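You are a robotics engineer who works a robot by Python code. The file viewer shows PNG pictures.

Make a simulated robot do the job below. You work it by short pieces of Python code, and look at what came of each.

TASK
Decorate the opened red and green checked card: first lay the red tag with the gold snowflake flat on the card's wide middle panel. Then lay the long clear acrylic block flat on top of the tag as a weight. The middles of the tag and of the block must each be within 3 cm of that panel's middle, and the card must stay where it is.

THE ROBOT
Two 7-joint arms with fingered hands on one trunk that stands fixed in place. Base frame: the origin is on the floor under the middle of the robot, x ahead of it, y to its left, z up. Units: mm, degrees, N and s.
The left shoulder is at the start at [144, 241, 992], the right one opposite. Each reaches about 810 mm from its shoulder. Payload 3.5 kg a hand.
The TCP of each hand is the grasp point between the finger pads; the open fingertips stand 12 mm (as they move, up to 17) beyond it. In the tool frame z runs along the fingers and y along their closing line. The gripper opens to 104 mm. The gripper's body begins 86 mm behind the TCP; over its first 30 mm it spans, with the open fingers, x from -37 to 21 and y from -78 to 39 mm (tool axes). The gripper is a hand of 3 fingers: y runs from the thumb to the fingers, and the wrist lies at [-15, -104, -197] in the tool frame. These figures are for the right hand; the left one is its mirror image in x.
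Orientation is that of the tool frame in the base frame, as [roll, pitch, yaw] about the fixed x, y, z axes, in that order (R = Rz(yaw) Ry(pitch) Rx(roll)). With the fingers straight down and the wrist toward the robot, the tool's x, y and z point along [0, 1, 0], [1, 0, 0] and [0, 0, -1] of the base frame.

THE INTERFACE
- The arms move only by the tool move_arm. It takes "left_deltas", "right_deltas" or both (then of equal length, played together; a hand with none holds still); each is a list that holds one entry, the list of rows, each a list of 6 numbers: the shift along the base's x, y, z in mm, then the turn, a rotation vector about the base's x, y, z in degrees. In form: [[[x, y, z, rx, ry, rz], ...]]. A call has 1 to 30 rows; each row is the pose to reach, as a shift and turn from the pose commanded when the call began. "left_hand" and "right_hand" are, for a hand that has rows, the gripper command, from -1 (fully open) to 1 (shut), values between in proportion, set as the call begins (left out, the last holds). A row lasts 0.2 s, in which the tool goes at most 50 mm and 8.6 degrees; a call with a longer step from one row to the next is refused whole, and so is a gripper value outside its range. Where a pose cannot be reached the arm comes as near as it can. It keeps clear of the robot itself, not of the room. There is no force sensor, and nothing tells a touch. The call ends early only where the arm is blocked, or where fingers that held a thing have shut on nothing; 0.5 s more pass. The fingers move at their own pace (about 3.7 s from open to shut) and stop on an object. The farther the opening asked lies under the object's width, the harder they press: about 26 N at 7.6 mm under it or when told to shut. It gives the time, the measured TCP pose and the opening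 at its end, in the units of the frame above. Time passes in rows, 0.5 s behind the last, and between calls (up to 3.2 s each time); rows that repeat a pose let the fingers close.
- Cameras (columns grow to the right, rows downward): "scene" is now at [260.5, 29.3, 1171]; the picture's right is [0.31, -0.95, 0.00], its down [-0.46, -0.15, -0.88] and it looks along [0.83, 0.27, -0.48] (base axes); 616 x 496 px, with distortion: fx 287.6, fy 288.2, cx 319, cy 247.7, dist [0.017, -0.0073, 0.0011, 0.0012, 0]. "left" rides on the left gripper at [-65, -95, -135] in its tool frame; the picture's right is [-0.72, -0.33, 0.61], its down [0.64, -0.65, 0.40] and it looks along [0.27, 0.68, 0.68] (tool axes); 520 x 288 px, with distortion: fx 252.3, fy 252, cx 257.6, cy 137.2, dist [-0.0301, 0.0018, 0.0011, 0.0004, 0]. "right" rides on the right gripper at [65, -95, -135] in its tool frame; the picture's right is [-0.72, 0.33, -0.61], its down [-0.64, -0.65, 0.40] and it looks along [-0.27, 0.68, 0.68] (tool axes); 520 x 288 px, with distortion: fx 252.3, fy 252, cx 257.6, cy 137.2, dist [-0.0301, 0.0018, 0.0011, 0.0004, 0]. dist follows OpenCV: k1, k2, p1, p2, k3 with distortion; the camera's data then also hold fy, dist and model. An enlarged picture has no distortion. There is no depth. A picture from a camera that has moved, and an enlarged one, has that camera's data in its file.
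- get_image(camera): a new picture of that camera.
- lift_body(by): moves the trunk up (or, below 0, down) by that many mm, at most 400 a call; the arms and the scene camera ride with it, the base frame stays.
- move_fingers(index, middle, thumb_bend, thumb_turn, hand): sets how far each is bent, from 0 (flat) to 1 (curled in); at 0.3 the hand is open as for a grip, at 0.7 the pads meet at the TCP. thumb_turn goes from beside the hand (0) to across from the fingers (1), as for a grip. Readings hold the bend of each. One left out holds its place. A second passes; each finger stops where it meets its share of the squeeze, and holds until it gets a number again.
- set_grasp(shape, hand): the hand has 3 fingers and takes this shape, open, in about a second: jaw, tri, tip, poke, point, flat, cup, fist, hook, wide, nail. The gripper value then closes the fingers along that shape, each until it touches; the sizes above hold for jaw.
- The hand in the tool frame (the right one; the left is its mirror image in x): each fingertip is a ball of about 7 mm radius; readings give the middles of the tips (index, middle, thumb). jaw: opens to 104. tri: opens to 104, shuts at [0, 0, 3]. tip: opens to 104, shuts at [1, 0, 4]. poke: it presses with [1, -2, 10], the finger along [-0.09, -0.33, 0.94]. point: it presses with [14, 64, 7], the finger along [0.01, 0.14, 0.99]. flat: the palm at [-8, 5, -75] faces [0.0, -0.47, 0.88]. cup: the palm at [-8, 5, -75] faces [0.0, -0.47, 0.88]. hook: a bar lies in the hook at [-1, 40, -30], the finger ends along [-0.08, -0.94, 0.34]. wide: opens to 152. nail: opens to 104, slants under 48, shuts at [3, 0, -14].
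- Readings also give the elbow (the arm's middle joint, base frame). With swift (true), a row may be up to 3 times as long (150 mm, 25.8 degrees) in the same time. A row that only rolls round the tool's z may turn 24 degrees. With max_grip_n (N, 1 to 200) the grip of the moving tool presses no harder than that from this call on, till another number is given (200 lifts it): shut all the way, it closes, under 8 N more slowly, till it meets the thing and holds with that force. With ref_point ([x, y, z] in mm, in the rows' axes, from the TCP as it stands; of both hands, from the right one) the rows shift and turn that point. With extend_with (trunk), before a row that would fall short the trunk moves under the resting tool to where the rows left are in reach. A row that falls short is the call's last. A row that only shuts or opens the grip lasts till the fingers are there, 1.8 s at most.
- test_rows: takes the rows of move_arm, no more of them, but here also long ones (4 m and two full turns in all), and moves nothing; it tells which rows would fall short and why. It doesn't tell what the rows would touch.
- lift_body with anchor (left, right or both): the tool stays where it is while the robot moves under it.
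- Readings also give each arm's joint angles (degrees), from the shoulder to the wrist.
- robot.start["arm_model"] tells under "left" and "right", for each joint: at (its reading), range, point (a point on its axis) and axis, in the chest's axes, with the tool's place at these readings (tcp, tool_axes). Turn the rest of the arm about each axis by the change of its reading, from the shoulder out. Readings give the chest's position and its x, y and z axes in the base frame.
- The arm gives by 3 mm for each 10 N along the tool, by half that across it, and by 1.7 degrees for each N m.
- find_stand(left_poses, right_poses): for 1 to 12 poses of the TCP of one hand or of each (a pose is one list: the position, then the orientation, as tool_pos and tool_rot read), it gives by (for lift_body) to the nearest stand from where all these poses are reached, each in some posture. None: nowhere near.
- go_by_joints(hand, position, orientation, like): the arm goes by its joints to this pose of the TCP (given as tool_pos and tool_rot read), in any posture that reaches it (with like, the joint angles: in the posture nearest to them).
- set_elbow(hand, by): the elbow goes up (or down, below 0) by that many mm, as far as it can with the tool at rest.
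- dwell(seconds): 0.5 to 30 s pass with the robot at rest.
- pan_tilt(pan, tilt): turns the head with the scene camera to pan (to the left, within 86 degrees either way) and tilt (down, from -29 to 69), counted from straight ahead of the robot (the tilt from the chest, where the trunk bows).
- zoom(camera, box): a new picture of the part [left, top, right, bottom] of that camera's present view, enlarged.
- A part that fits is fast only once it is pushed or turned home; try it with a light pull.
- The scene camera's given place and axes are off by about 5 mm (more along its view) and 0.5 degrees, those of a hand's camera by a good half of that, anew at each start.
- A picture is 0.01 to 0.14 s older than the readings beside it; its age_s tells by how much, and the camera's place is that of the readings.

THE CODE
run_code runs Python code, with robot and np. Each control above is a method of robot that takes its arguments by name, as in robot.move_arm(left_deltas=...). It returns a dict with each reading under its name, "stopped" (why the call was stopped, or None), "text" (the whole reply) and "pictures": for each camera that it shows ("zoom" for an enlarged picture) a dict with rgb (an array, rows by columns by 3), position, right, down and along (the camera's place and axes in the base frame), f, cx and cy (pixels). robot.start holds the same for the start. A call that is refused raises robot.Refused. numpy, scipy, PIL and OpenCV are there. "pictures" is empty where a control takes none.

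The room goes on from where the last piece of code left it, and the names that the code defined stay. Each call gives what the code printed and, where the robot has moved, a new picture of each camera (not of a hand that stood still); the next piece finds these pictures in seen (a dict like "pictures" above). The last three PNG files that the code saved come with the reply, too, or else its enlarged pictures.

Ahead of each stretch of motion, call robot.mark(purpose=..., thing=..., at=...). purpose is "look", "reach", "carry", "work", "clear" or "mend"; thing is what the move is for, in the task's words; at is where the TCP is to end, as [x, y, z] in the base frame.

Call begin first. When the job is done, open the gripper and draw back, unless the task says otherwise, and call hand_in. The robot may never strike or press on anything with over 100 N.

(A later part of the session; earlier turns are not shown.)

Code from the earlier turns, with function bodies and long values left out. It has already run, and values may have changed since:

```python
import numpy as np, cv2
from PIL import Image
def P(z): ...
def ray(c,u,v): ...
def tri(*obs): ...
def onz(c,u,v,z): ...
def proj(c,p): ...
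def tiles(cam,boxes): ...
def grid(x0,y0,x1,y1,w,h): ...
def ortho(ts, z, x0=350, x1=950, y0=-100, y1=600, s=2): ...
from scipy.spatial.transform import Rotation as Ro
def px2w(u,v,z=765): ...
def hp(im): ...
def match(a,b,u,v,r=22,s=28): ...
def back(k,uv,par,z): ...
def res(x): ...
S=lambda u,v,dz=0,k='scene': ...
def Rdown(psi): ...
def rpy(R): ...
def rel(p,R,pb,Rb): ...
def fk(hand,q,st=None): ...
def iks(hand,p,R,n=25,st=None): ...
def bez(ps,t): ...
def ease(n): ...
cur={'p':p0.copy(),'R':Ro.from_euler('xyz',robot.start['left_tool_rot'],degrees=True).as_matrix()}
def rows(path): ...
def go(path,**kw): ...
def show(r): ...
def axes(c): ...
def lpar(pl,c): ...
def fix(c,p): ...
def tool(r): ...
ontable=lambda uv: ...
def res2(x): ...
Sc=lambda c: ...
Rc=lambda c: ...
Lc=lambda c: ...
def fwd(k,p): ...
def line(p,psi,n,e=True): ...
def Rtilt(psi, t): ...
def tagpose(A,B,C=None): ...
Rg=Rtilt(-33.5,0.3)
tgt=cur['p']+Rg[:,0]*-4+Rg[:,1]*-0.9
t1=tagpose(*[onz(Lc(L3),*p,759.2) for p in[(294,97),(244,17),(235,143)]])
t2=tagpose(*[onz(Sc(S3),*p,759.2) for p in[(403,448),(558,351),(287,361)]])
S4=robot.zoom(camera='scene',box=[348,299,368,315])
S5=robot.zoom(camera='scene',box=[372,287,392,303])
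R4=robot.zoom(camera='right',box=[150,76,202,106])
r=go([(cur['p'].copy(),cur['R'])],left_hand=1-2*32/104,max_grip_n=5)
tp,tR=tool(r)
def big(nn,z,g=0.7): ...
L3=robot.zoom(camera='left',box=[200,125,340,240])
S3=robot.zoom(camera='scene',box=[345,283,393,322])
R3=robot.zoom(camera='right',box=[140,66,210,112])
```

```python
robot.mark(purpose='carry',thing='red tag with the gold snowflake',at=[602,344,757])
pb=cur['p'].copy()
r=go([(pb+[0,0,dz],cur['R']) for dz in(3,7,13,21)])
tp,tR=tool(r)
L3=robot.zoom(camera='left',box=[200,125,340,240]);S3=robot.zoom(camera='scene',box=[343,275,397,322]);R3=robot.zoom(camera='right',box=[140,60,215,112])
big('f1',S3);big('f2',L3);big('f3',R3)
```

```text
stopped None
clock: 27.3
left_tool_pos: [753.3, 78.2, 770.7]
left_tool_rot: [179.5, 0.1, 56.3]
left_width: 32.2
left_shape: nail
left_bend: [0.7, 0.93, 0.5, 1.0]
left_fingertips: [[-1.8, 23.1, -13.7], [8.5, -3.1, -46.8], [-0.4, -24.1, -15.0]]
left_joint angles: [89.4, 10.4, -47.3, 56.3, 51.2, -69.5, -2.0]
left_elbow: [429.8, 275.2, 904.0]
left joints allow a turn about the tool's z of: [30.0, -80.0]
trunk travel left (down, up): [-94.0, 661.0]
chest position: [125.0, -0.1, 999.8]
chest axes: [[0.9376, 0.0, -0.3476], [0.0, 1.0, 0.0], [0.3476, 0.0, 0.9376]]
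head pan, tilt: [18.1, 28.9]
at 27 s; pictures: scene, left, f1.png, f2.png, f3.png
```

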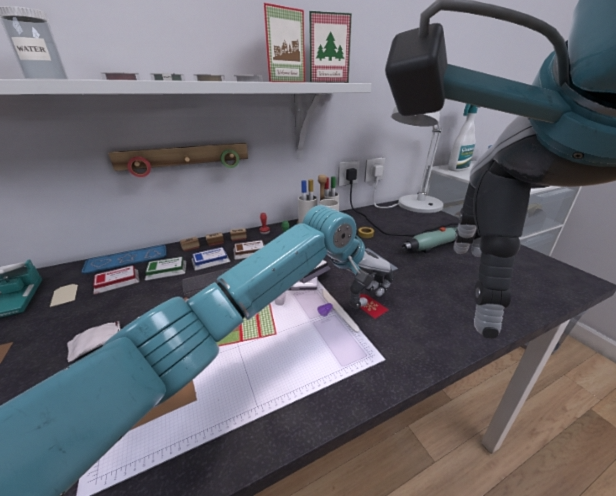

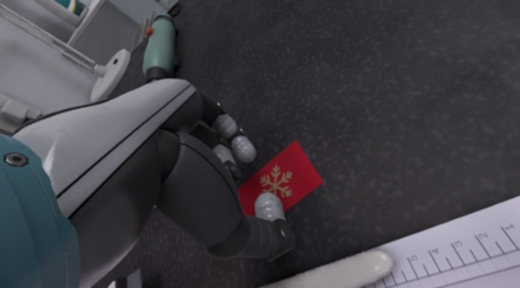

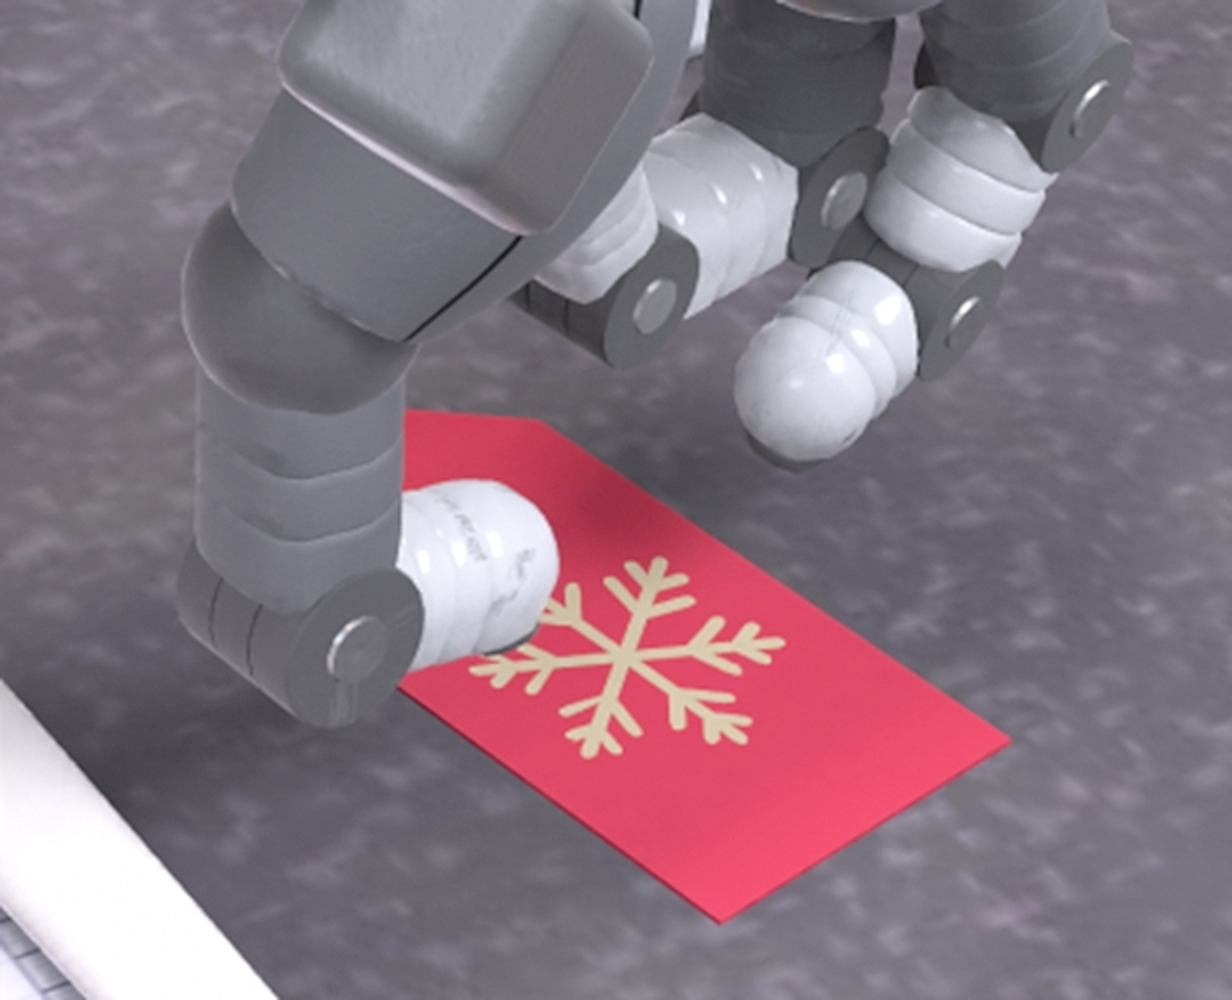

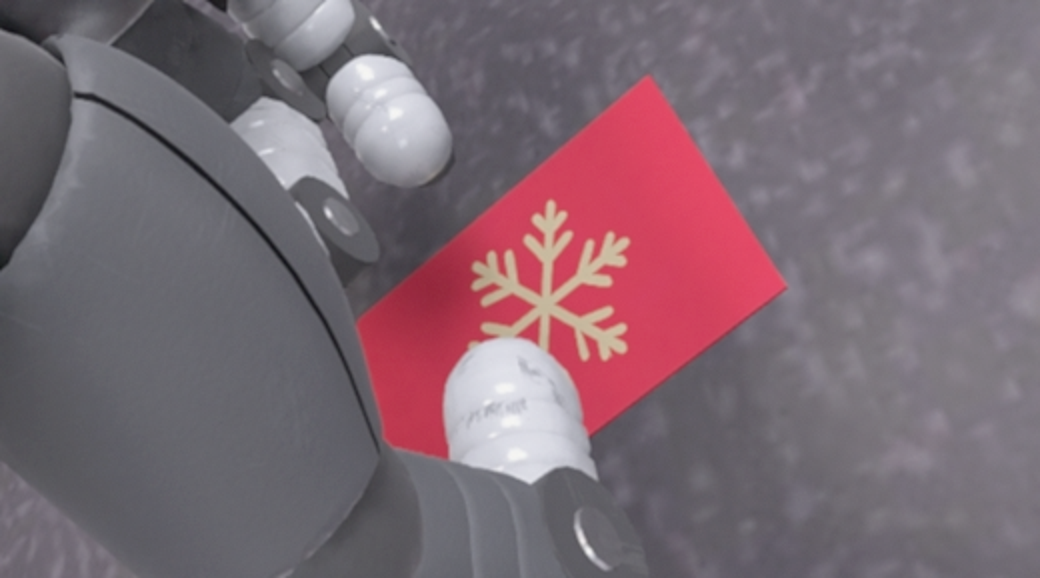

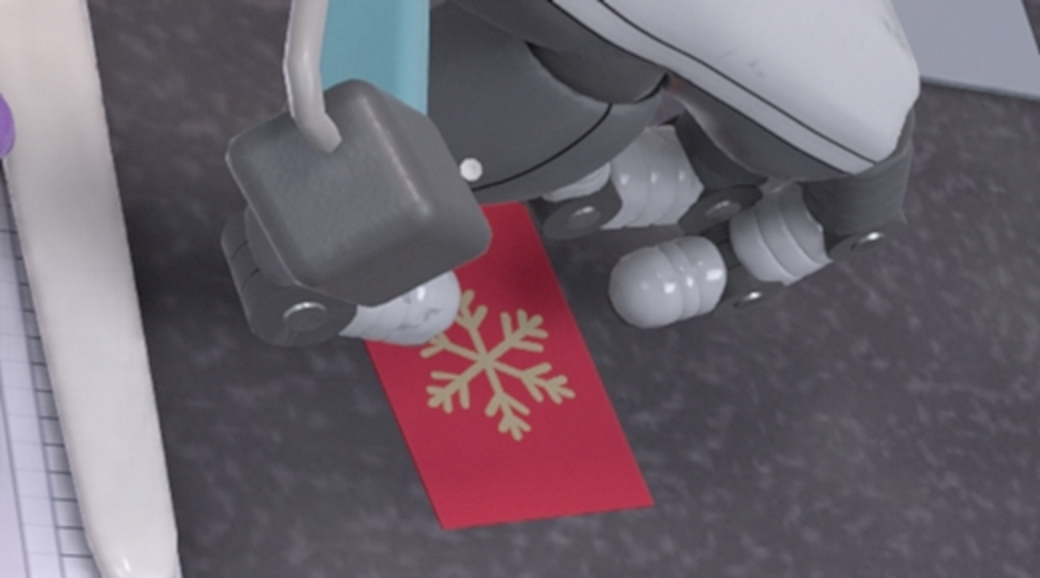

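```python
t1=tagpose(*[onz(Lc(L3),*p,759.2) for p in[(394,143.5),(324.5,37),(295,217)]])
t2=tagpose(*[onz(Sc(S3),*p,759.2) for p in[(361,460),(506,369.5),(199,342)]])
print(t1,t2);cen=(t1[0]+t2[0])/2;psi=(t1[1]+t2[1])/2
E1=robot.zoom(camera='scene',box=[350,330,480,435]);E2=robot.zoom(camera='right',box=[100,130,270,225]);E3=robot.zoom(camera='scene',box=[200,330,600,495])
big('f1',E1);big('f2',E2);big('f3',E3)
```

```text
(array([756.1,  77.9, 759.2]), np.float64(-33.7), np.float64(41.8)) (array([757.1,  78.8, 759.2]), np.float64(-33.3), np.float64(42.1))
at 27 s; pictures: f1.png, f2.png, f3.png
```

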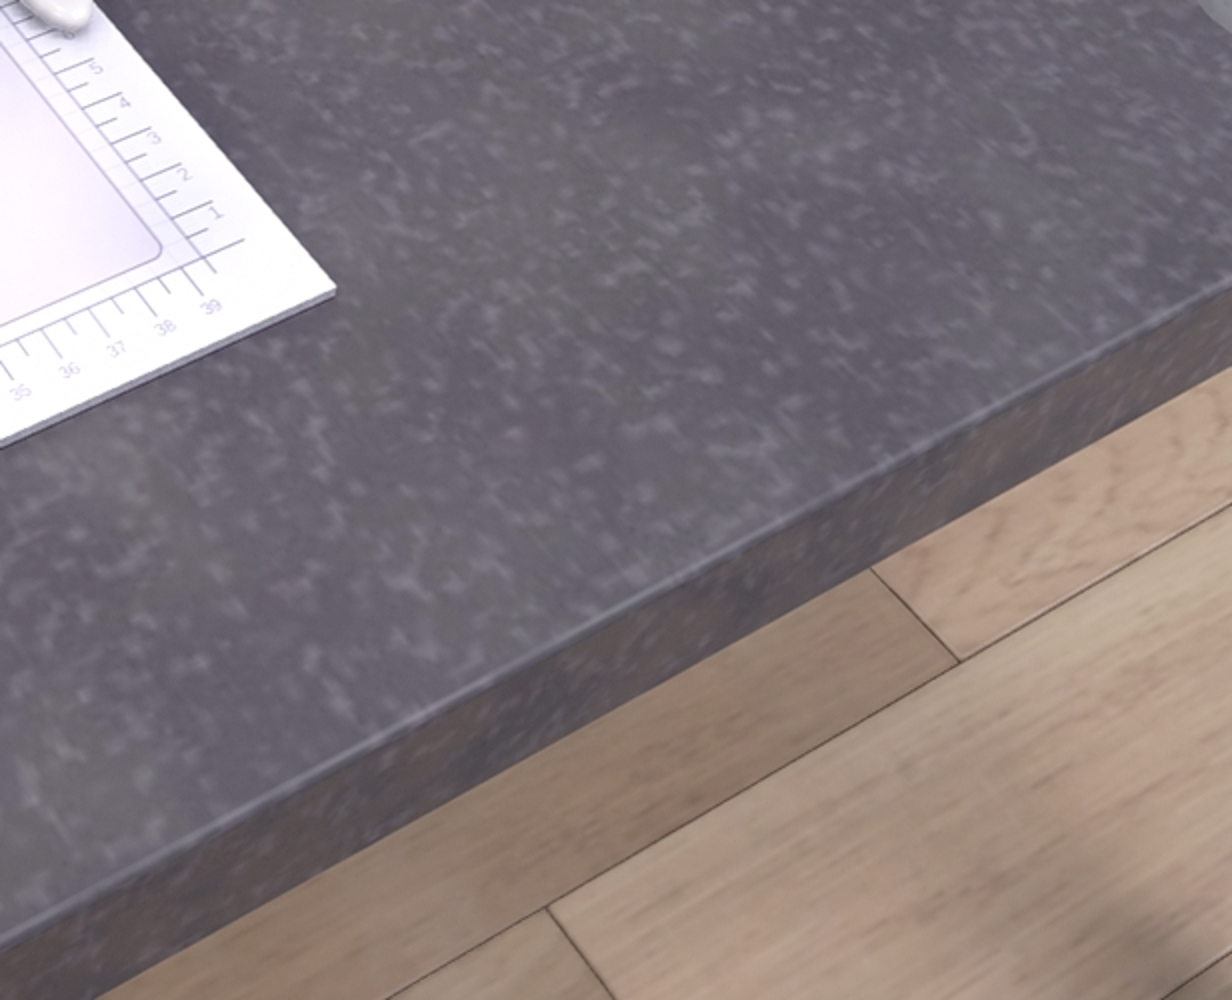

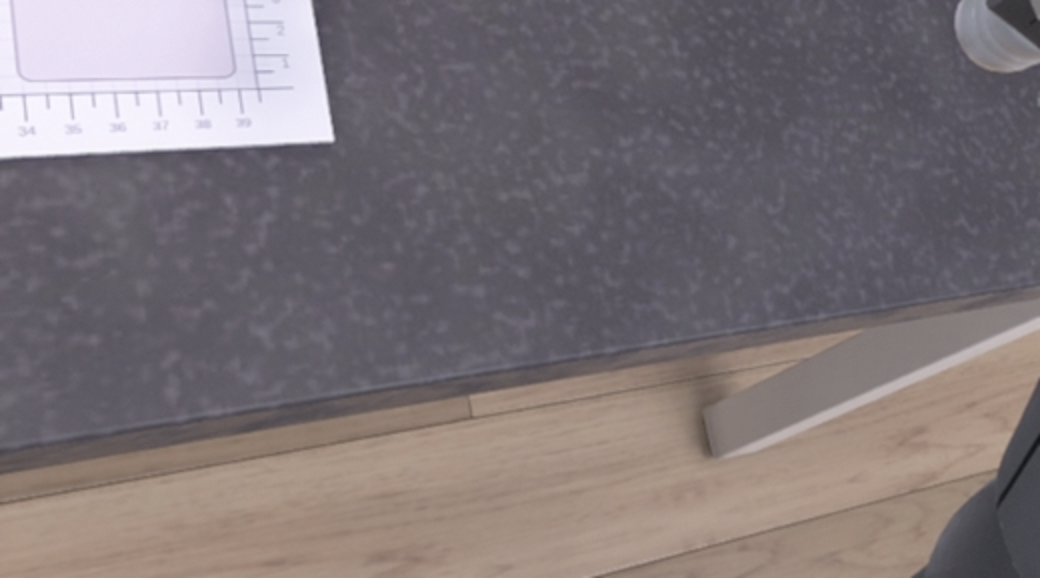

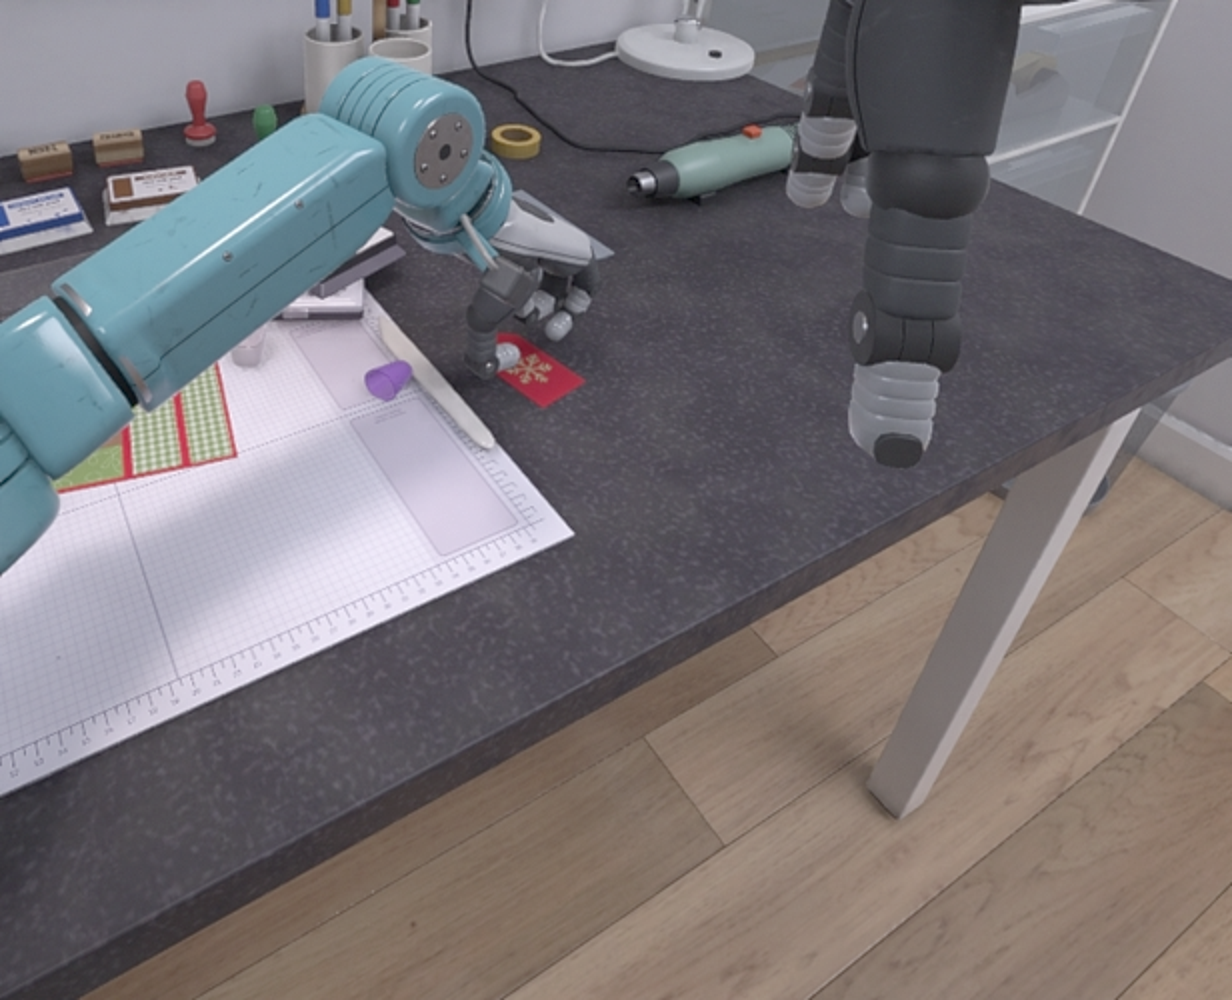

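```python
ZT=758.3
e=[onz(Sc(E1),u/2,v/2,ZT-0.7) for u,v in[(0,948),(600,618),(1231,278)]]+[onz(Rc(E2),u/2,v/2,ZT-0.7) for u,v in[(0,450),(470,376),(1039,284)]]
e=np.array(e);print(e)
ec=e.mean(0);ed=np.linalg.svd(e-ec)[2][0];ed*=np.sign(ed[0]);en=np.array([-ed[1],ed[0],0]);print(ec,ed,en,(e-ec)@en)
mc=onz(Sc(E1),168,144.5,ZT+2);print('mat corner',mc,(mc-ec)@en,(mc-ec)@ed,'tag',(cen-ec)@en,(cen-ec)@ed)
def Rp(az,pitch):
    R=Rdown(az);return Ro.from_rotvec(-R[:,0]*np.radians(90-pitch)).as_matrix()@R
print(Rp(0,40).round(2))
G=ec+ed*((mc-ec)@ed+35)-en*12;print(G)
for az in(10,20,30,45):
    for pt in(35,45):
        print(az,pt,[o for o in iks('left',G,Rp(az,pt),n=14)][:2])
N1=robot.zoom(camera='scene',box=[465,300,515,342])
```

```text
[[ 491.9   60.5  757.6]
 [ 573.2  -19.8  757.6]
 [ 680.1 -126.8  757.6]
 [ 512.8   37.3  757.6]
 [ 591.7  -42.3  757.6]
 [ 751.1 -201.8  757.6]]
[600.13333333 -48.81666667 757.6       ] [ 0.7056336 -0.7085769  0.       ] [0.7085769 0.7056336 0.       ] [ 0.4458742   1.39079737  1.63487182 -1.11556831 -1.37728616 -0.97868893]
mat corner [622.5  28.7 760.3] 70.54686811385743 -39.14384738646542 tag 200.60173822532605 20.30077609025477
[[ 0.    0.64  0.77]
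 [ 1.    0.    0.  ]
 [ 0.    0.77 -0.64]]
[588.70637262 -54.3480354  757.6       ]
10 35 [(20.0, [56.0, -3.0, -79.0, 93.0, -57.0, -94.0, 78.0], [325.0, 197.0, 753.0]), (18.1, [60.0, -2.0, -82.0, 93.0, -54.0, -97.0, 80.0], [337.0, 199.0, 762.0])]
10 45 [(8.8, [36.0, -14.0, -55.0, 97.0, -67.0, -75.0, 59.0], [237.0, 144.0, 721.0]), (7.2, [34.0, -16.0, -53.0, 97.0, 111.0, 72.0, -122.0], [226.0, 136.0, 720.0])]
20 35 [(9.9, [60.0, -10.0, -82.0, 83.0, -55.0, -105.0, 82.0], [336.0, 161.0, 772.0]), (0.4, [31.0, -23.0, -51.0, 83.0, 88.0, 73.0, -107.0], [211.0, 104.0, 730.0])]
20 45 [(9.1, [50.0, -14.0, -66.0, 87.0, -61.0, -96.0, 70.0], [296.0, 142.0, 749.0]), (8.7, [61.0, -10.0, -77.0, 87.0, -47.0, -106.0, 77.0], [341.0, 160.0, 777.0])]
30 35 [(1.0, [48.0, -22.0, -64.0, 70.0, -78.0, -98.0, 78.0], [279.0, 104.0, 758.0]), (0.9, [47.0, -22.0, -64.0, 70.0, -78.0, -97.0, 78.0], [277.0, 103.0, 758.0])]
30 45 [(0.2, [49.0, -23.0, -61.0, 76.0, 110.0, 99.0, -107.0], [283.0, 101.0, 762.0]), (0.1, [48.0, -23.0, -61.0, 76.0, -70.0, -99.0, 73.0], [282.0, 100.0, 762.0])]
45 35 []
45 45 []
at 27 s; pictures: 158_zoom.png
```

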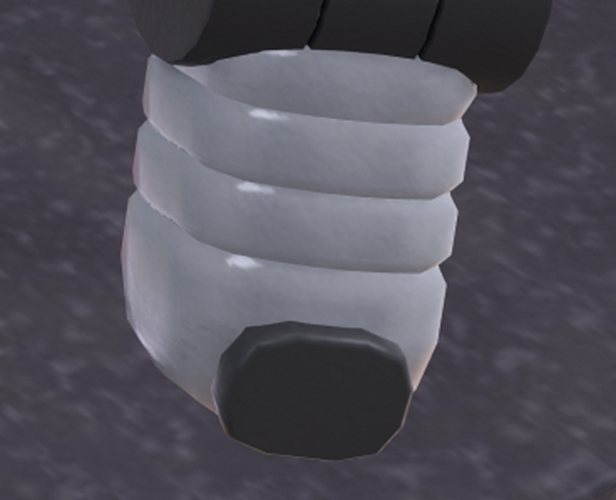

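```python
PSI=-56.5
Cend=ec+ed*0+en*9;Cend[2]=759.2;print('tag centre at the edge',Cend)
Gp=Cend+Rdown(PSI)[:,0]*(-25.7)
chk=[(np.r_[cen[:2],790],Rdown(psi)),(np.r_[cen[:2],769],Rdown(psi)),(np.r_[Cend[:2],769],Rdown(PSI)),(np.r_[Cend[:2],786],Rdown(PSI)),(np.r_[Gp[:2],786],Rdown(PSI)),(np.r_[Gp[:2],762],Rdown(PSI)),(np.r_[Gp[:2],790],Rdown(PSI)),([590,150,800],Rdown(PSI)),([582,330,800],Rdown(PSI)),([582,330,775],Rdown(PSI))]
t=robot.test_rows(left_deltas=rows(chk))['text'];print(t)
for o in iks('left',np.r_[Gp[:2],765],Rdown(PSI),n=20)[:4]: print(o)
if t.startswith('every'):
    robot.mark(purpose='reach',thing='red tag with the gold snowflake',at=[float(cen[0]),float(cen[1]),769])
    r=go(line(np.r_[cen[:2]+[1,-0.7],790],psi,3))
    r=robot.set_grasp(shape='jaw',hand='left');show(r)
    r=go(line(np.r_[cen[:2]+[1,-0.7],779],psi,12),left_hand=1-2*13/104)
    S3=robot.zoom(camera='scene',box=[343,270,403,322])
```

```text
tag centre at the edge [606.51052539 -42.46596423 759.2       ]
every row is in reach
left fingertips at the last pose, as now bent (base frame): [[592.0, 311.0, 788.0], [587.0, 338.0, 821.0], [567.0, 350.0, 790.0]]
(35.2, [86.0, 12.0, -64.0, 92.0, 57.0, -74.0, 13.0], [423.0, 279.0, 879.0])
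(31.8, [80.0, 9.0, -56.0, 92.0, 52.0, -79.0, 8.0], [413.0, 263.0, 854.0])
(25.6, [72.0, 3.0, -45.0, 92.0, 43.0, -87.0, 1.0], [395.0, 234.0, 823.0])
(0.2, [146.0, -6.0, -147.0, 92.0, -12.0, 7.0, 154.0], [399.0, 193.0, 1149.0])
stopped None
clock: 28.4
left_tool_pos: [755.8, 79.2, 790.4]
left_tool_rot: [179.9, -0.1, 56.3]
left_width: 32.2
left_shape: nail
left_bend: [0.7, 0.93, 0.5, 1.0]
left_fingertips: [[-1.8, 23.1, -13.7], [8.5, -3.1, -46.8], [-0.4, -24.1, -15.0]]
left_joint angles: [92.0, 9.6, -46.9, 54.9, 51.7, -71.6, -2.4]
left_elbow: [435.3, 268.5, 916.2]
left joints allow a turn about the tool's z of: [30.0, -80.0]
trunk travel left (down, up): [-94.0, 661.0]
chest position: [125.1, -0.1, 999.8]
chest axes: [[0.9376, 0.0, -0.3477], [0.0, 1.0, 0.0], [0.3477, 0.0, 0.9376]]
head pan, tilt: [18.1, 28.9]
stopped None
clock: 29.3
left_tool_pos: [755.8, 79.3, 790.1]
left_tool_rot: [179.9, -0.1, 56.3]
left_width: 93.0
left_shape: jaw
left_bend: [0.33, 0.33, 0.36, 0.98]
left_fingertips: [[-4.9, 55.3, 3.6], [11.6, 56.0, 4.3], [-2.0, -58.3, 2.1]]
left_joint angles: [91.9, 9.7, -46.9, 54.9, 51.7, -71.6, -2.4]
left_elbow: [434.1, 271.5, 916.6]
trunk travel left (down, up): [-94.0, 661.0]
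chest position: [125.1, -0.1, 999.8]
chest axes: [[0.9376, 0.0, -0.3477], [0.0, 1.0, 0.0], [0.3477, 0.0, 0.9376]]
head pan, tilt: [18.1, 28.9]
stopped None
clock: 33.5
left_tool_pos: [757.7, 78.5, 779.9]
left_tool_rot: [179.9, -0.1, 56.3]
left_width: 11.4
left_shape: jaw
left_bend: [0.65, 0.65, 0.66, 1.0]
left_fingertips: [[-5.7, 14.7, 4.2], [11.3, 14.5, 3.6], [1.0, -14.2, 4.3]]
left_joint angles: [90.9, 9.5, -47.1, 54.5, 51.3, -70.4, -2.7]
left_elbow: [434.6, 267.5, 912.4]
left joints allow a turn about the tool's z of: [20.0, -80.0]
trunk travel left (down, up): [-94.0, 661.0]
chest position: [125.1, -0.1, 999.8]
chest axes: [[0.9376, 0.0, -0.3477], [0.0, 1.0, 0.0001], [0.3477, -0.0001, 0.9376]]
head pan, tilt: [18.1, 28.9]
at 34 s; pictures: scene, left, 163_zoom.png
```

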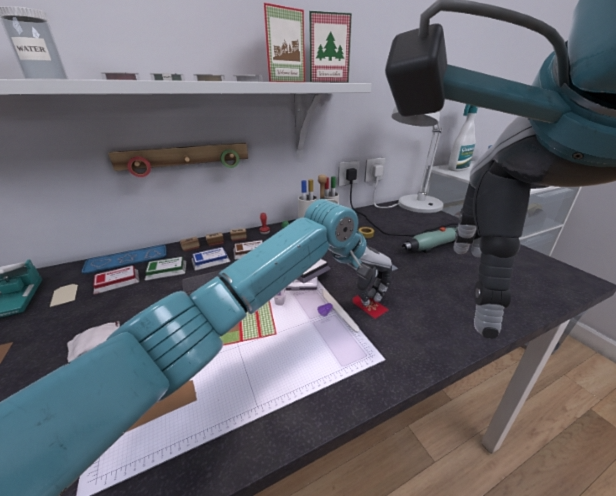

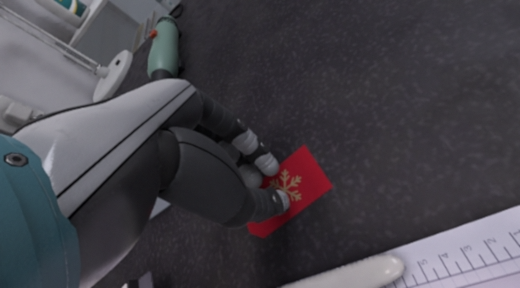

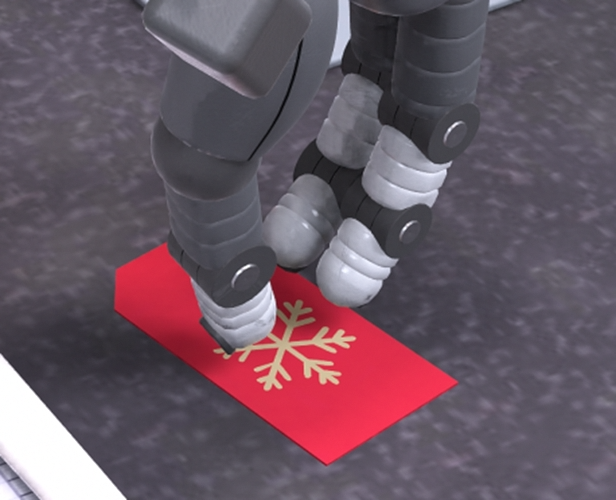

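```python
Rg=Rdown(psi);pA=cen+Rg[:,0]*11;pA[2]=768.3
pE=Cend+Rdown(PSI)[:,0]*11;pE[2]=768.3
f=0.37
robot.mark(purpose='work',thing='red tag with the gold snowflake',at=pE.round(1).tolist())
path=[(pA+[0,0,7]-Rg[:,0]*3,Rg),(pA+[0,0,3],Rg),(pA,Rg)]+[(pA+(pE-pA)*f*t,Rdown(psi+(PSI-psi)*f*t)) for t in ease(8)]
r=go(path)
tp,tR=tool(r)
L3=robot.zoom(camera='left',box=[200,120,360,250]);S3=robot.zoom(camera='scene',box=[355,290,435,355])
```

```text
stopped None
clock: 36.2
left_tool_pos: [709.2, 43.0, 771.4]
left_tool_rot: [179.6, 0.1, 48.1]
left_width: 11.7
left_shape: jaw
left_bend: [0.7, 0.67, 0.65, 1.0]
left_fingertips: [[-5.5, 10.6, 2.6], [10.8, 11.8, 2.7], [-0.3, -9.5, 1.8]]
left_joint angles: [86.2, 12.3, -49.5, 69.0, 53.7, -73.1, -0.8]
left_elbow: [424.8, 284.4, 885.8]
left joints allow a turn about the tool's z of: [40.0, -100.0]
trunk travel left (down, up): [-94.0, 661.0]
chest position: [124.8, -0.0, 999.3]
chest axes: [[0.9376, 0.0, -0.3478], [0.0, 1.0, -0.0001], [0.3478, 0.0001, 0.9376]]
head pan, tilt: [18.1, 28.9]
at 36 s; pictures: scene, left, 166_zoom.png, 167_zoom.png
```

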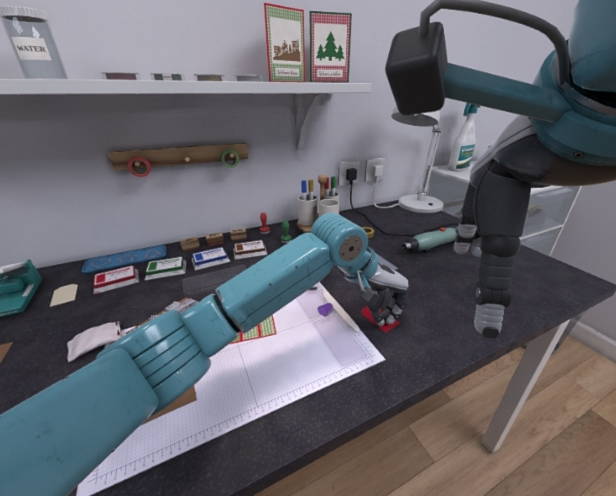

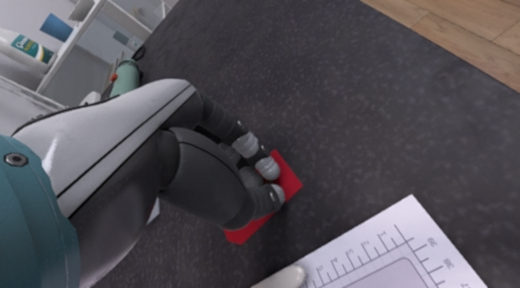

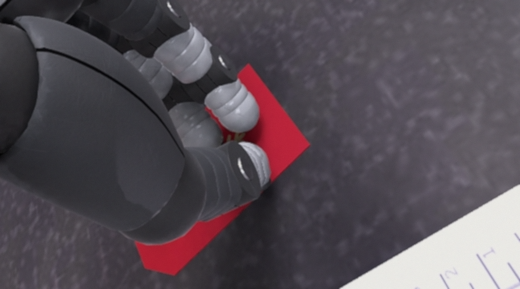

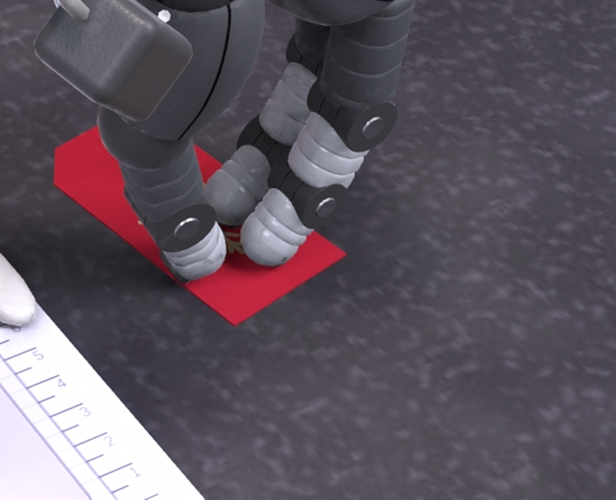

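```python
t1=tagpose(*[onz(Lc(L3),*p,759.2) for p in[(310,144),(248,63),(175,275)]])
t2=tagpose(*[onz(Sc(S3),*p,759.2) for p in[(236,324),(347,254),(54,181)]])
print(t1,t2,tR.T@(t1[0]-tp),tR.T@(t2[0]-tp));c2=(t1[0]+t2[0])/2
print('tag moved',c2-cen,np.linalg.norm(c2-cen),'hand',np.linalg.norm((tp-pA)[:2]),'en,ed',(c2-ec)@en,(c2-ec)@ed)
```

```text
(array([724.5,  51.7, 759.2]), np.float64(-34.8), np.float64(41.9)) (array([726. ,  52.9, 759.2]), np.float64(-35.2), np.float64(41.9)) [16.71461613  5.49271965 12.20948969] [18.60953593  5.80780332 12.20838208]
tag moved [-31.35 -26.05   0.  ] 40.760581448257106 hand 69.58056763281719 en,ed 160.00609716691108 16.637590720070396
at 36 s; pictures: none, as the robot has not moved
```

```python
def U(az): return np.array([np.cos(np.radians(az)),np.sin(np.radians(az)),0])
def pushpose(c,az,back=37,z=768.8):
    R=Rdown(az-90+9.5);p=np.array(c,float)+U(az)*back+R[:,0]*2.5+np.array([0.6,-0.4,0]);p[2]=z;return p,R
def arc(c,az0,az1,L,ts):
    out=[]
    for t in ts:
        az=az0+(az1-az0)*t;out.append((np.array(c)-U((az0+az)/2)*L*t,az))
    return out
az=55.0
pl,Rl=pushpose(c2,az,43)
pu=cur['p']+[0,0,10];Ru=cur['R'];w=Ro.from_matrix(Rl@Ru.T).as_rotvec()
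path=[(pu,Ru)]+[(pu+(pl+[0,0,10]-pu)*t+[0,0,4*np.sin(np.pi*t)],Ro.from_rotvec(w*t).as_matrix()@Ru) for t in ease(5)]+[(pl+[0,0,4],Rl),(pl,Rl)]
A_=arc(c2,az,44,70,ease(9))
path+=[pushpose(c2,az,39)]+[pushpose(c,a) for c,a in A_]
robot.mark(purpose='work',thing='red tag with the gold snowflake',at=path[-1][0].round(1).tolist())
r=go(path,left_hand=1-2*20/104)
tp,tR=tool(r);print(A_[-1])
L3=robot.zoom(camera='left',box=[220,100,400,230]);S3=robot.zoom(camera='scene',box=[365,300,445,365])
```

```text
stopped None
clock: 40.4
left_tool_pos: [709.1, 27.8, 772.2]
left_tool_rot: [179.8, 0.1, 53.8]
left_width: 18.6
left_shape: jaw
left_bend: [0.62, 0.62, 0.63, 1.0]
left_fingertips: [[-5.7, 16.5, 4.0], [11.0, 17.4, 3.2], [-0.2, -17.8, 3.7]]
left_joint angles: [86.8, 10.4, -51.4, 69.4, 49.3, -73.3, 7.9]
left_elbow: [428.0, 275.2, 890.8]
left joints allow a turn about the tool's z of: [40.0, -90.0]
trunk travel left (down, up): [-94.0, 661.0]
chest position: [124.6, -0.1, 999.8]
chest axes: [[0.9378, 0.0, -0.3473], [0.0, 1.0, 0.0], [0.3473, 0.0, 0.9378]]
head pan, tilt: [18.1, 28.9]
(array([679.78863662,  -0.92841759, 759.2       ]), np.float64(44.0))
at 41 s; pictures: scene, left, 170_zoom.png, 171_zoom.png
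```

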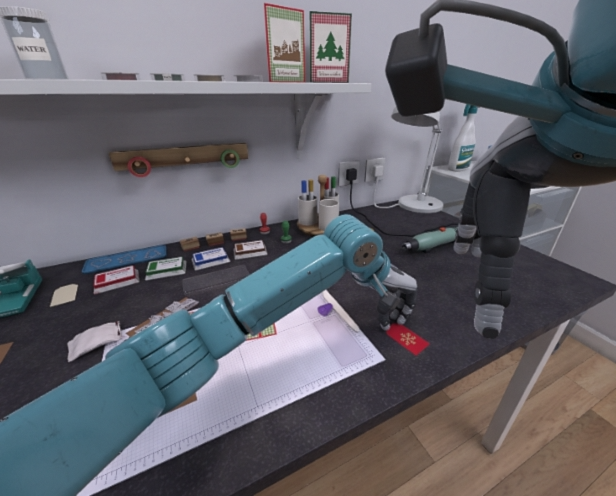

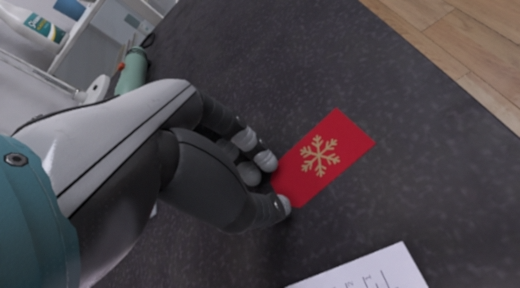

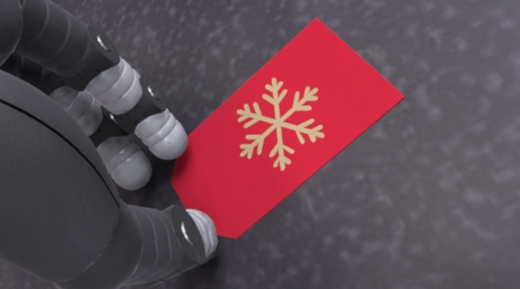

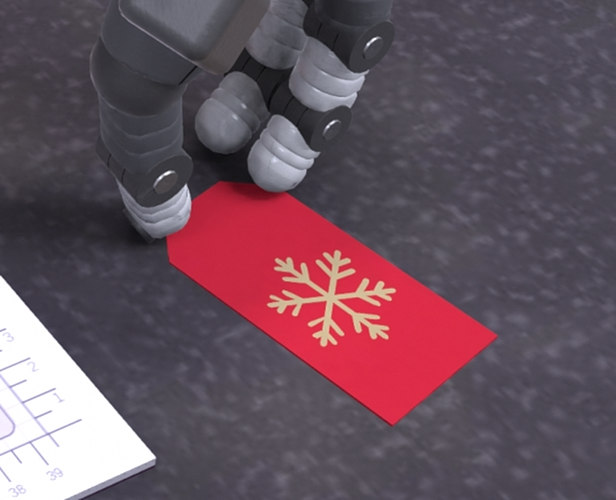

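```python
t1=tagpose(*[onz(Lc(L3),*p,759.2) for p in[(404,95),(316,18),(237,238)]])
t2=tagpose(*[onz(Sc(S3),*p,759.2) for p in[(392,424),(497,337),(169,261)]])
c3=(t1[0]+t2[0])/2;az3=(t1[1]+t2[1])/2+90
print(t1,t2,'en,ed',(c3-ec)@en,(c3-ec)@ed)
def follow(c0,az0,A):
    out=[]
    for c,a in A:
        Q=Ro.from_euler('z',a-az0,degrees=True).as_matrix()
        out.append((c+Q@(cur['p']-c0),Q@cur['R']))
    return out
if 36<az3<54:
    az4=35;Lp=((c3-ec)@en-24)/(U((az3+az4)/2)@en)
    A_=arc(c3,az3,az4,Lp,ease(8));path=follow(c3,az3,A_)
    robot.mark(purpose='work',thing='red tag with the gold snowflake',at=path[-1][0].round(1).tolist())
    r=go(path);tp,tR=tool(r);print(A_[-1])
    L3=robot.zoom(camera='left',box=[230,80,430,230]);S3=robot.zoom(camera='scene',box=[395,322,480,392])
```

```text
(array([687.1,  -1.7, 759.2]), np.float64(-32.2), np.float64(41.2)) (array([687.5,  -2.5, 759.2]), np.float64(-32.8), np.float64(41.6)) en,ed 94.72913591921217 28.405378543889253
at 41 s; pictures: none, as the robot has not moved
```

```python
def steer(c,az,L,off,ts,rho=33,d=18):
    V=c+U(az)*d;out=[];s0=0
    for t in ts:
        for k in range(10):
            ds=(t*L-s0)/10;V=V-U(az+off)*ds;az-=np.degrees(ds*d*np.sin(np.radians(off))/(d*d+rho*rho))
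        s0=t*L;out.append((V-U(az)*d,az))
    return out
A_=steer(c3,az3,42,40,ease(7))
# the hand is already 13 deg ahead of the tag, so it turns only the rest
tpm=cur['p'].copy();path=[]
for (c,a),t in zip(A_,ease(7)):
    p,_=pushpose(c,a,35);p0_,_=pushpose(c3,az3,35)
    path.append((tpm+(p-p0_),Rdown(-36.5+t*(A_[-1][1]-80.5+36.5))))
rr=[[[0,float(-100*t),float(15*t),0,0,0] for t in ease(7)]]
t=robot.test_rows(left_deltas=rows(path),right_deltas=rr)['text'];print(t,A_[-1],path[-1][0])
if t.startswith('every'):
    robot.mark(purpose='work',thing='red tag with the gold snowflake',at=path[-1][0].round(1).tolist())
    r=go(path,right_deltas=rr);tp,tR=tool(r)
    L3=robot.zoom(camera='left',box=[230,90,430,240]);S3=robot.zoom(camera='scene',box=[385,310,470,380])
```

```text
every row is in reach
left fingertips at the last pose, as now bent (base frame): [[720.0, -35.0, 764.0], [731.0, -22.0, 764.0], [697.0, -7.0, 766.0]]
right fingertips at the last pose, as now bent (base frame): [[560.0, -127.0, 1038.0], [561.0, -144.0, 1037.0], [443.0, -133.0, 1039.0]] (array([681.13958659, -39.71253192, 759.2       ]), np.float64(37.79530292165177)) [711.90127241 -19.76228327 768.8       ]
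stopped None
clock: 43.9
left_tool_pos: [712.3, -18.7, 771.8]
left_tool_rot: [179.7, 0.3, 47.3]
left_width: 18.8
left_shape: jaw
left_bend: [0.62, 0.62, 0.63, 1.0]
left_fingertips: [[-7.1, 17.5, 4.8], [11.0, 17.4, 3.2], [-1.3, -17.0, 3.5]]
left_joint angles: [89.5, 3.0, -52.1, 59.9, 51.5, -70.6, 0.8]
left_elbow: [432.7, 233.2, 899.1]
left joints allow a turn about the tool's z of: [30.0, -80.0]
trunk travel left (down, up): [-94.0, 661.0]
chest position: [125.2, 0.6, 999.1]
chest axes: [[0.9374, -0.0001, -0.3482], [0.0, 1.0, -0.0001], [0.3482, 0.0001, 0.9374]]
head pan, tilt: [18.1, 28.9]
at 44 s; pictures: scene, right, left, 175_zoom.png, 176_zoom.png
```

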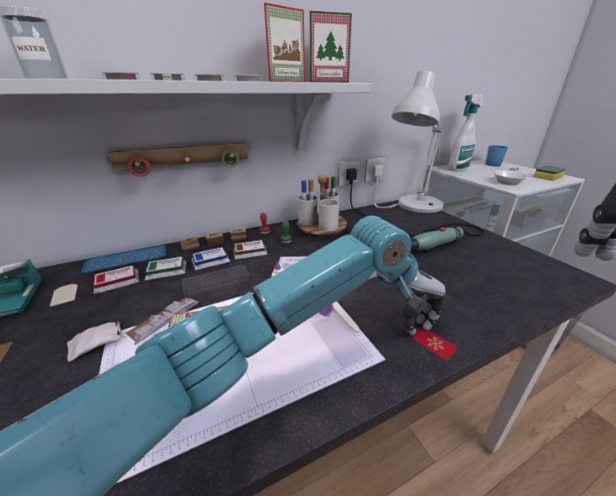

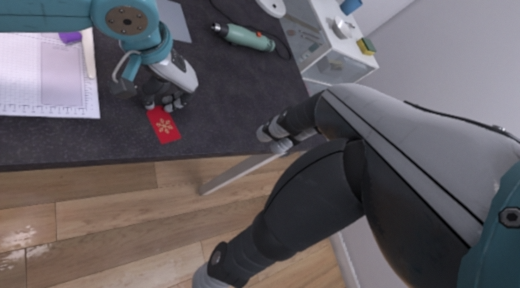

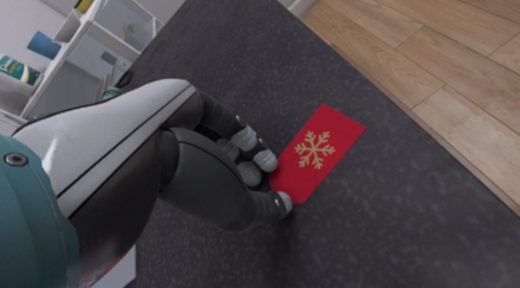

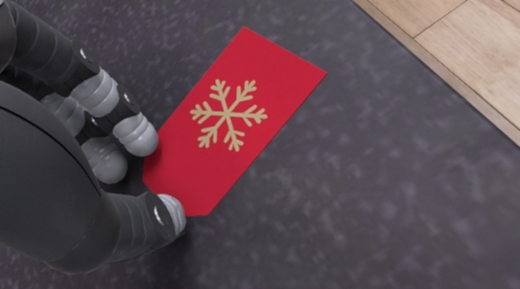

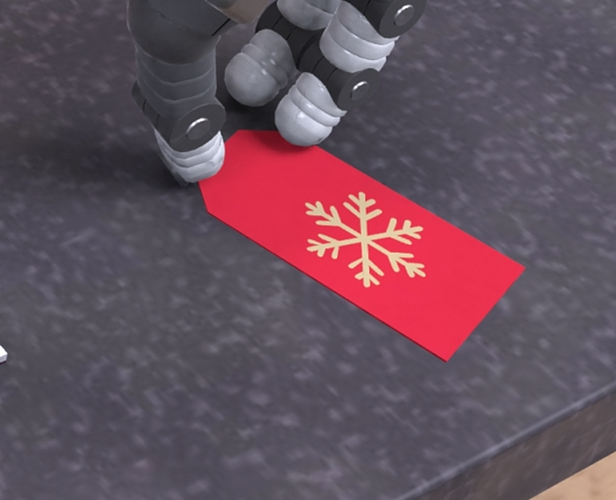

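```python
t1=tagpose(*[onz(Lc(L3),*p,759.2) for p in[(327,73),(244,26),(207,215)]])
t2=tagpose(*[onz(Sc(S3),*p,759.2) for p in[(446,360),(525,268),(208,210)]])
c3=(t1[0]+t2[0])/2;az3=(t1[1]+t2[1])/2+90
print(t1,t2,'en,ed',(c3-ec)@en,(c3-ec)@ed,tR.T@(c3-tp))
print([(onz(Lc(L3),*p,757.6)-ec)@en for p in[(354,1),(519,146)]],[(onz(Sc(S3),*p,757.6)-ec)@en for p in[(420,499),(615,388)]])
Rt_=Rdown(az3-90);print([ (Rt_.T@(tp+tR@np.array(f)-c3)).round(1) for f in r['left_fingertips']])
```

```text
(array([690.4, -49.4, 759.2]), np.float64(-28.8), np.float64(41.5)) (array([691.5, -50.4, 759.2]), np.float64(-28.9), np.float64(42.0)) en,ed 63.58615530434313 64.85091679511956 [-37.3415584    5.40108234  12.82415011]
[np.float64(0.8456487535266534), np.float64(0.7761114591608412)] [np.float64(-0.46224148495017614), np.float64(0.7342492724551483)]
[array([26.5, 19. , -7.9]), array([44.1, 23.2, -9.4]), array([ 40.4, -13.2,  -9. ])]
at 44 s; pictures: none, as the robot has not moved
```

```python
Rq=Rtilt(-42.5,-5);fi=np.array([-6.2,17.3,4.3])
def idxpose(pt,z):
    p=np.array(pt,float)-Rq@fi+np.array([-0.3,-0.8,0]);p[2]=z;return p,Rq
q0=c3+Rt_[:,0]*46.5+Rt_[:,1]*6
ZI=759.2-0.8+7+4.3+1.5-1.2   # light touch on the table
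path=[(cur['p']+[1,1,7],cur['R']),idxpose(q0,ZI+7),idxpose(q0,ZI+2),idxpose(q0,ZI)]
q=q0-Rt_[:,0]*4;path.append(idxpose(q,ZI))
for c,a in arc(q,az3+14,az3,30,ease(6)): path.append(idxpose(c,ZI))
robot.mark(purpose='work',thing='red tag with the gold snowflake',at=path[-1][0].round(1).tolist())
r=go(path);tp,tR=tool(r);print(path[-1][0])
L3=robot.zoom(camera='left',box=[230,70,430,220]);S3=robot.zoom(camera='scene',box=[400,320,485,390]);R3=robot.zoom(camera='right',box=[125,100,225,175])
```

```text
stopped None
clock: 46.5
left_tool_pos: [697.5, -26.2, 773.2]
left_tool_rot: [-175.3, 0.1, 47.5]
left_width: 18.8
left_shape: jaw
left_bend: [0.62, 0.62, 0.62, 1.0]
left_fingertips: [[-5.4, 17.1, 4.2], [11.0, 17.4, 3.2], [0.1, -17.6, 2.8]]
left_joint angles: [91.5, 0.1, -52.9, 57.2, 51.3, -75.4, 2.1]
left_elbow: [434.8, 219.2, 910.4]
left joints allow a turn about the tool's z of: [30.0, -80.0]
trunk travel left (down, up): [-94.0, 661.0]
chest position: [125.3, 0.7, 999.1]
chest axes: [[0.9373, -0.0001, -0.3484], [0.0, 1.0, -0.0003], [0.3484, 0.0003, 0.9373]]
head pan, tilt: [18.1, 28.9]
[697.00560793 -28.25363469 770.        ]
at 47 s; pictures: scene, left, 179_zoom.png, 180_zoom.png, 181_zoom.png
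```

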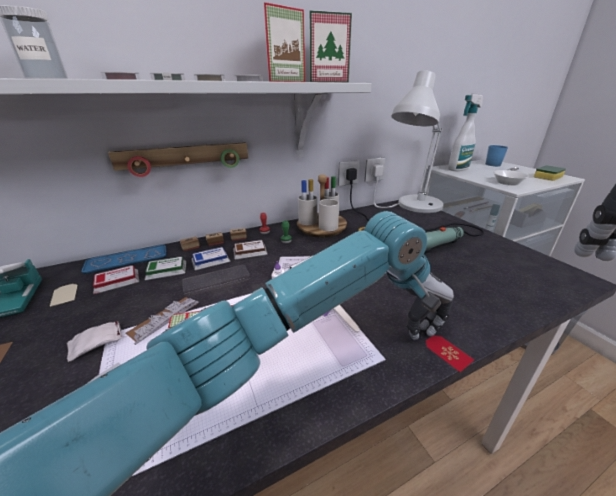

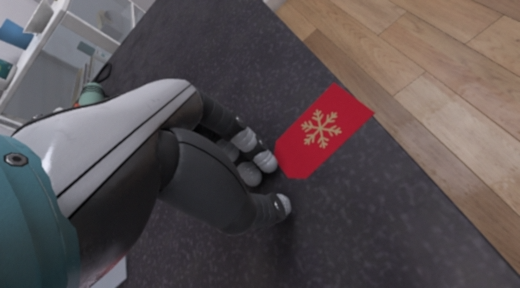

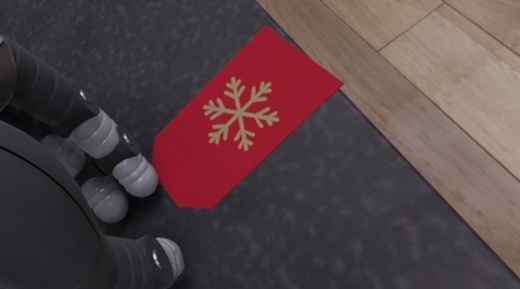

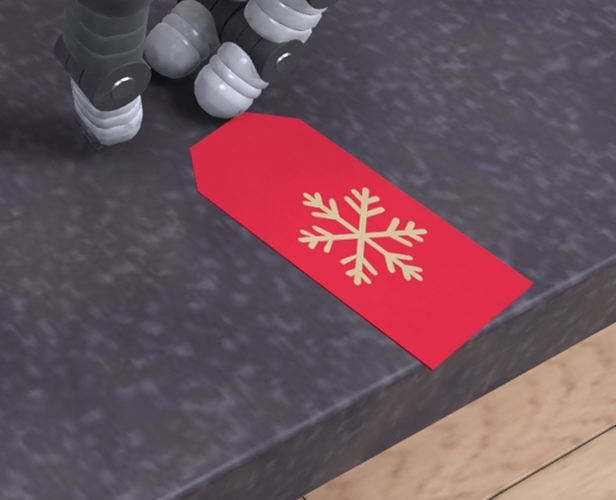

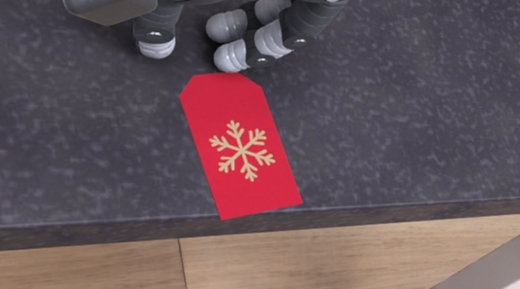

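```python
t1=tagpose(*[onz(Lc(L3),*p,759.2) for p in[(344,84),(265,25),(213,208)]])
t2=tagpose(*[onz(Sc(S3),*p,759.2) for p in[(433,369),(533,283),(196,189)]])
t3=tagpose(*[onz(Rc(R3),*p,759.2) for p in[(221,219),(303,204),(180,96)]])
c3=(t1[0]+t2[0])/2;az3=(t1[1]+t2[1]+t3[1])/3+90
print(t1,t2,t3,'en',[(t[0]-ec)@en for t in(t1,t2,t3)],'ed',(c3-ec)@ed)
print([(onz(Lc(L3),*p,757.6)-ec)@en for p in[(257,1),(519,273)]],[(onz(Sc(S3),*p,757.6)-ec)@en for p in[(180,499),(615,258)]],[(onz(Rc(R3),*p,757.6)-ec)@en for p in[(1,225),(519,194)]])
Rt_=Rdown(az3-90);print([ (Rt_.T@(tp+tR@np.array(f)-c3)).round(1) for f in r['left_fingertips']])
poly=np.array([onz(Sc(S3),*p,759.2) for p in[(433,369),(533,283),(300,118),(245,112),(190,148),(196,189)]]);m=cv2.moments(poly[:,:2].astype(np.float32));print(m['m10']/m['m00'],m['m01']/m['m00'],((poly-t2[0])@Rt_).round(1))
```

```text
(array([675.8, -73.5, 759.2]), np.float64(-36.7), np.float64(42.5)) (array([677.3, -74.4, 759.2]), np.float64(-36.3), np.float64(42.3)) (array([678.5, -76.2, 759.2]), np.float64(-37.3), np.float64(42.5)) en [np.float64(36.19826228031835), np.float64(36.626057379463795), np.float64(36.20620916619932)] ed 71.73106722621203
[np.float64(-0.27563683130138855), np.float64(-0.8948214749870927)] [np.float64(0.020736235886760063), np.float64(1.5214120392530486)] [np.float64(1.409340103153769), np.float64(3.7405963023715785)]
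[array([43.7,  4.3, -8.4]), array([60. ,  6.3, -9.4]), array([ 52.7, -29.5, -12.7])]
677.5056972782321 -74.20446071111847 [[-35.8 -20.8   0. ]
 [-35.5  21.4   0. ]
 [ 28.5  21.3   0. ]
 [ 38.   11.1   0. ]
 [ 38.4 -11.3   0. ]
 [ 28.9 -21.5   0. ]]
at 47 s; pictures: none, as the robot has not moved
```

```python
a0,a1=az3+16,az3+6
Lp=(36.3-9.3)/(U((a0+a1)/2)@en)
path=[(c,cur['R']) for c,a in arc(cur['p'],a0,a1,Lp,ease(8))]
robot.mark(purpose='work',thing='red tag with the gold snowflake',at=path[-1][0].round(1).tolist())
r=go(path);tp,tR=tool(r)
L3=robot.zoom(camera='left',box=[230,70,430,220]);S3=robot.zoom(camera='scene',box=[415,332,500,402]);R3=robot.zoom(camera='right',box=[130,112,230,187])
```

```text
stopped None
clock: 48.5
left_tool_pos: [685.6, -52.5, 773.5]
left_tool_rot: [-175.4, 0.2, 47.5]
left_width: 18.8
left_shape: jaw
left_bend: [0.62, 0.63, 0.62, 1.0]
left_fingertips: [[-5.4, 17.1, 4.2], [11.0, 17.4, 3.2], [0.1, -17.6, 2.8]]
left_joint angles: [93.0, -1.2, -58.2, 58.2, 53.3, -73.7, 7.2]
left_elbow: [435.7, 208.6, 916.0]
left joints allow a turn about the tool's z of: [30.0, -70.0]
trunk travel left (down, up): [-94.0, 661.0]
chest position: [125.2, 0.9, 1000.3]
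chest axes: [[0.9377, -0.0001, -0.3474], [0.0, 1.0, -0.0003], [0.3474, 0.0003, 0.9377]]
head pan, tilt: [18.1, 28.9]
at 48 s; pictures: scene, left, 184_zoom.png, 185_zoom.png, 186_zoom.png
```

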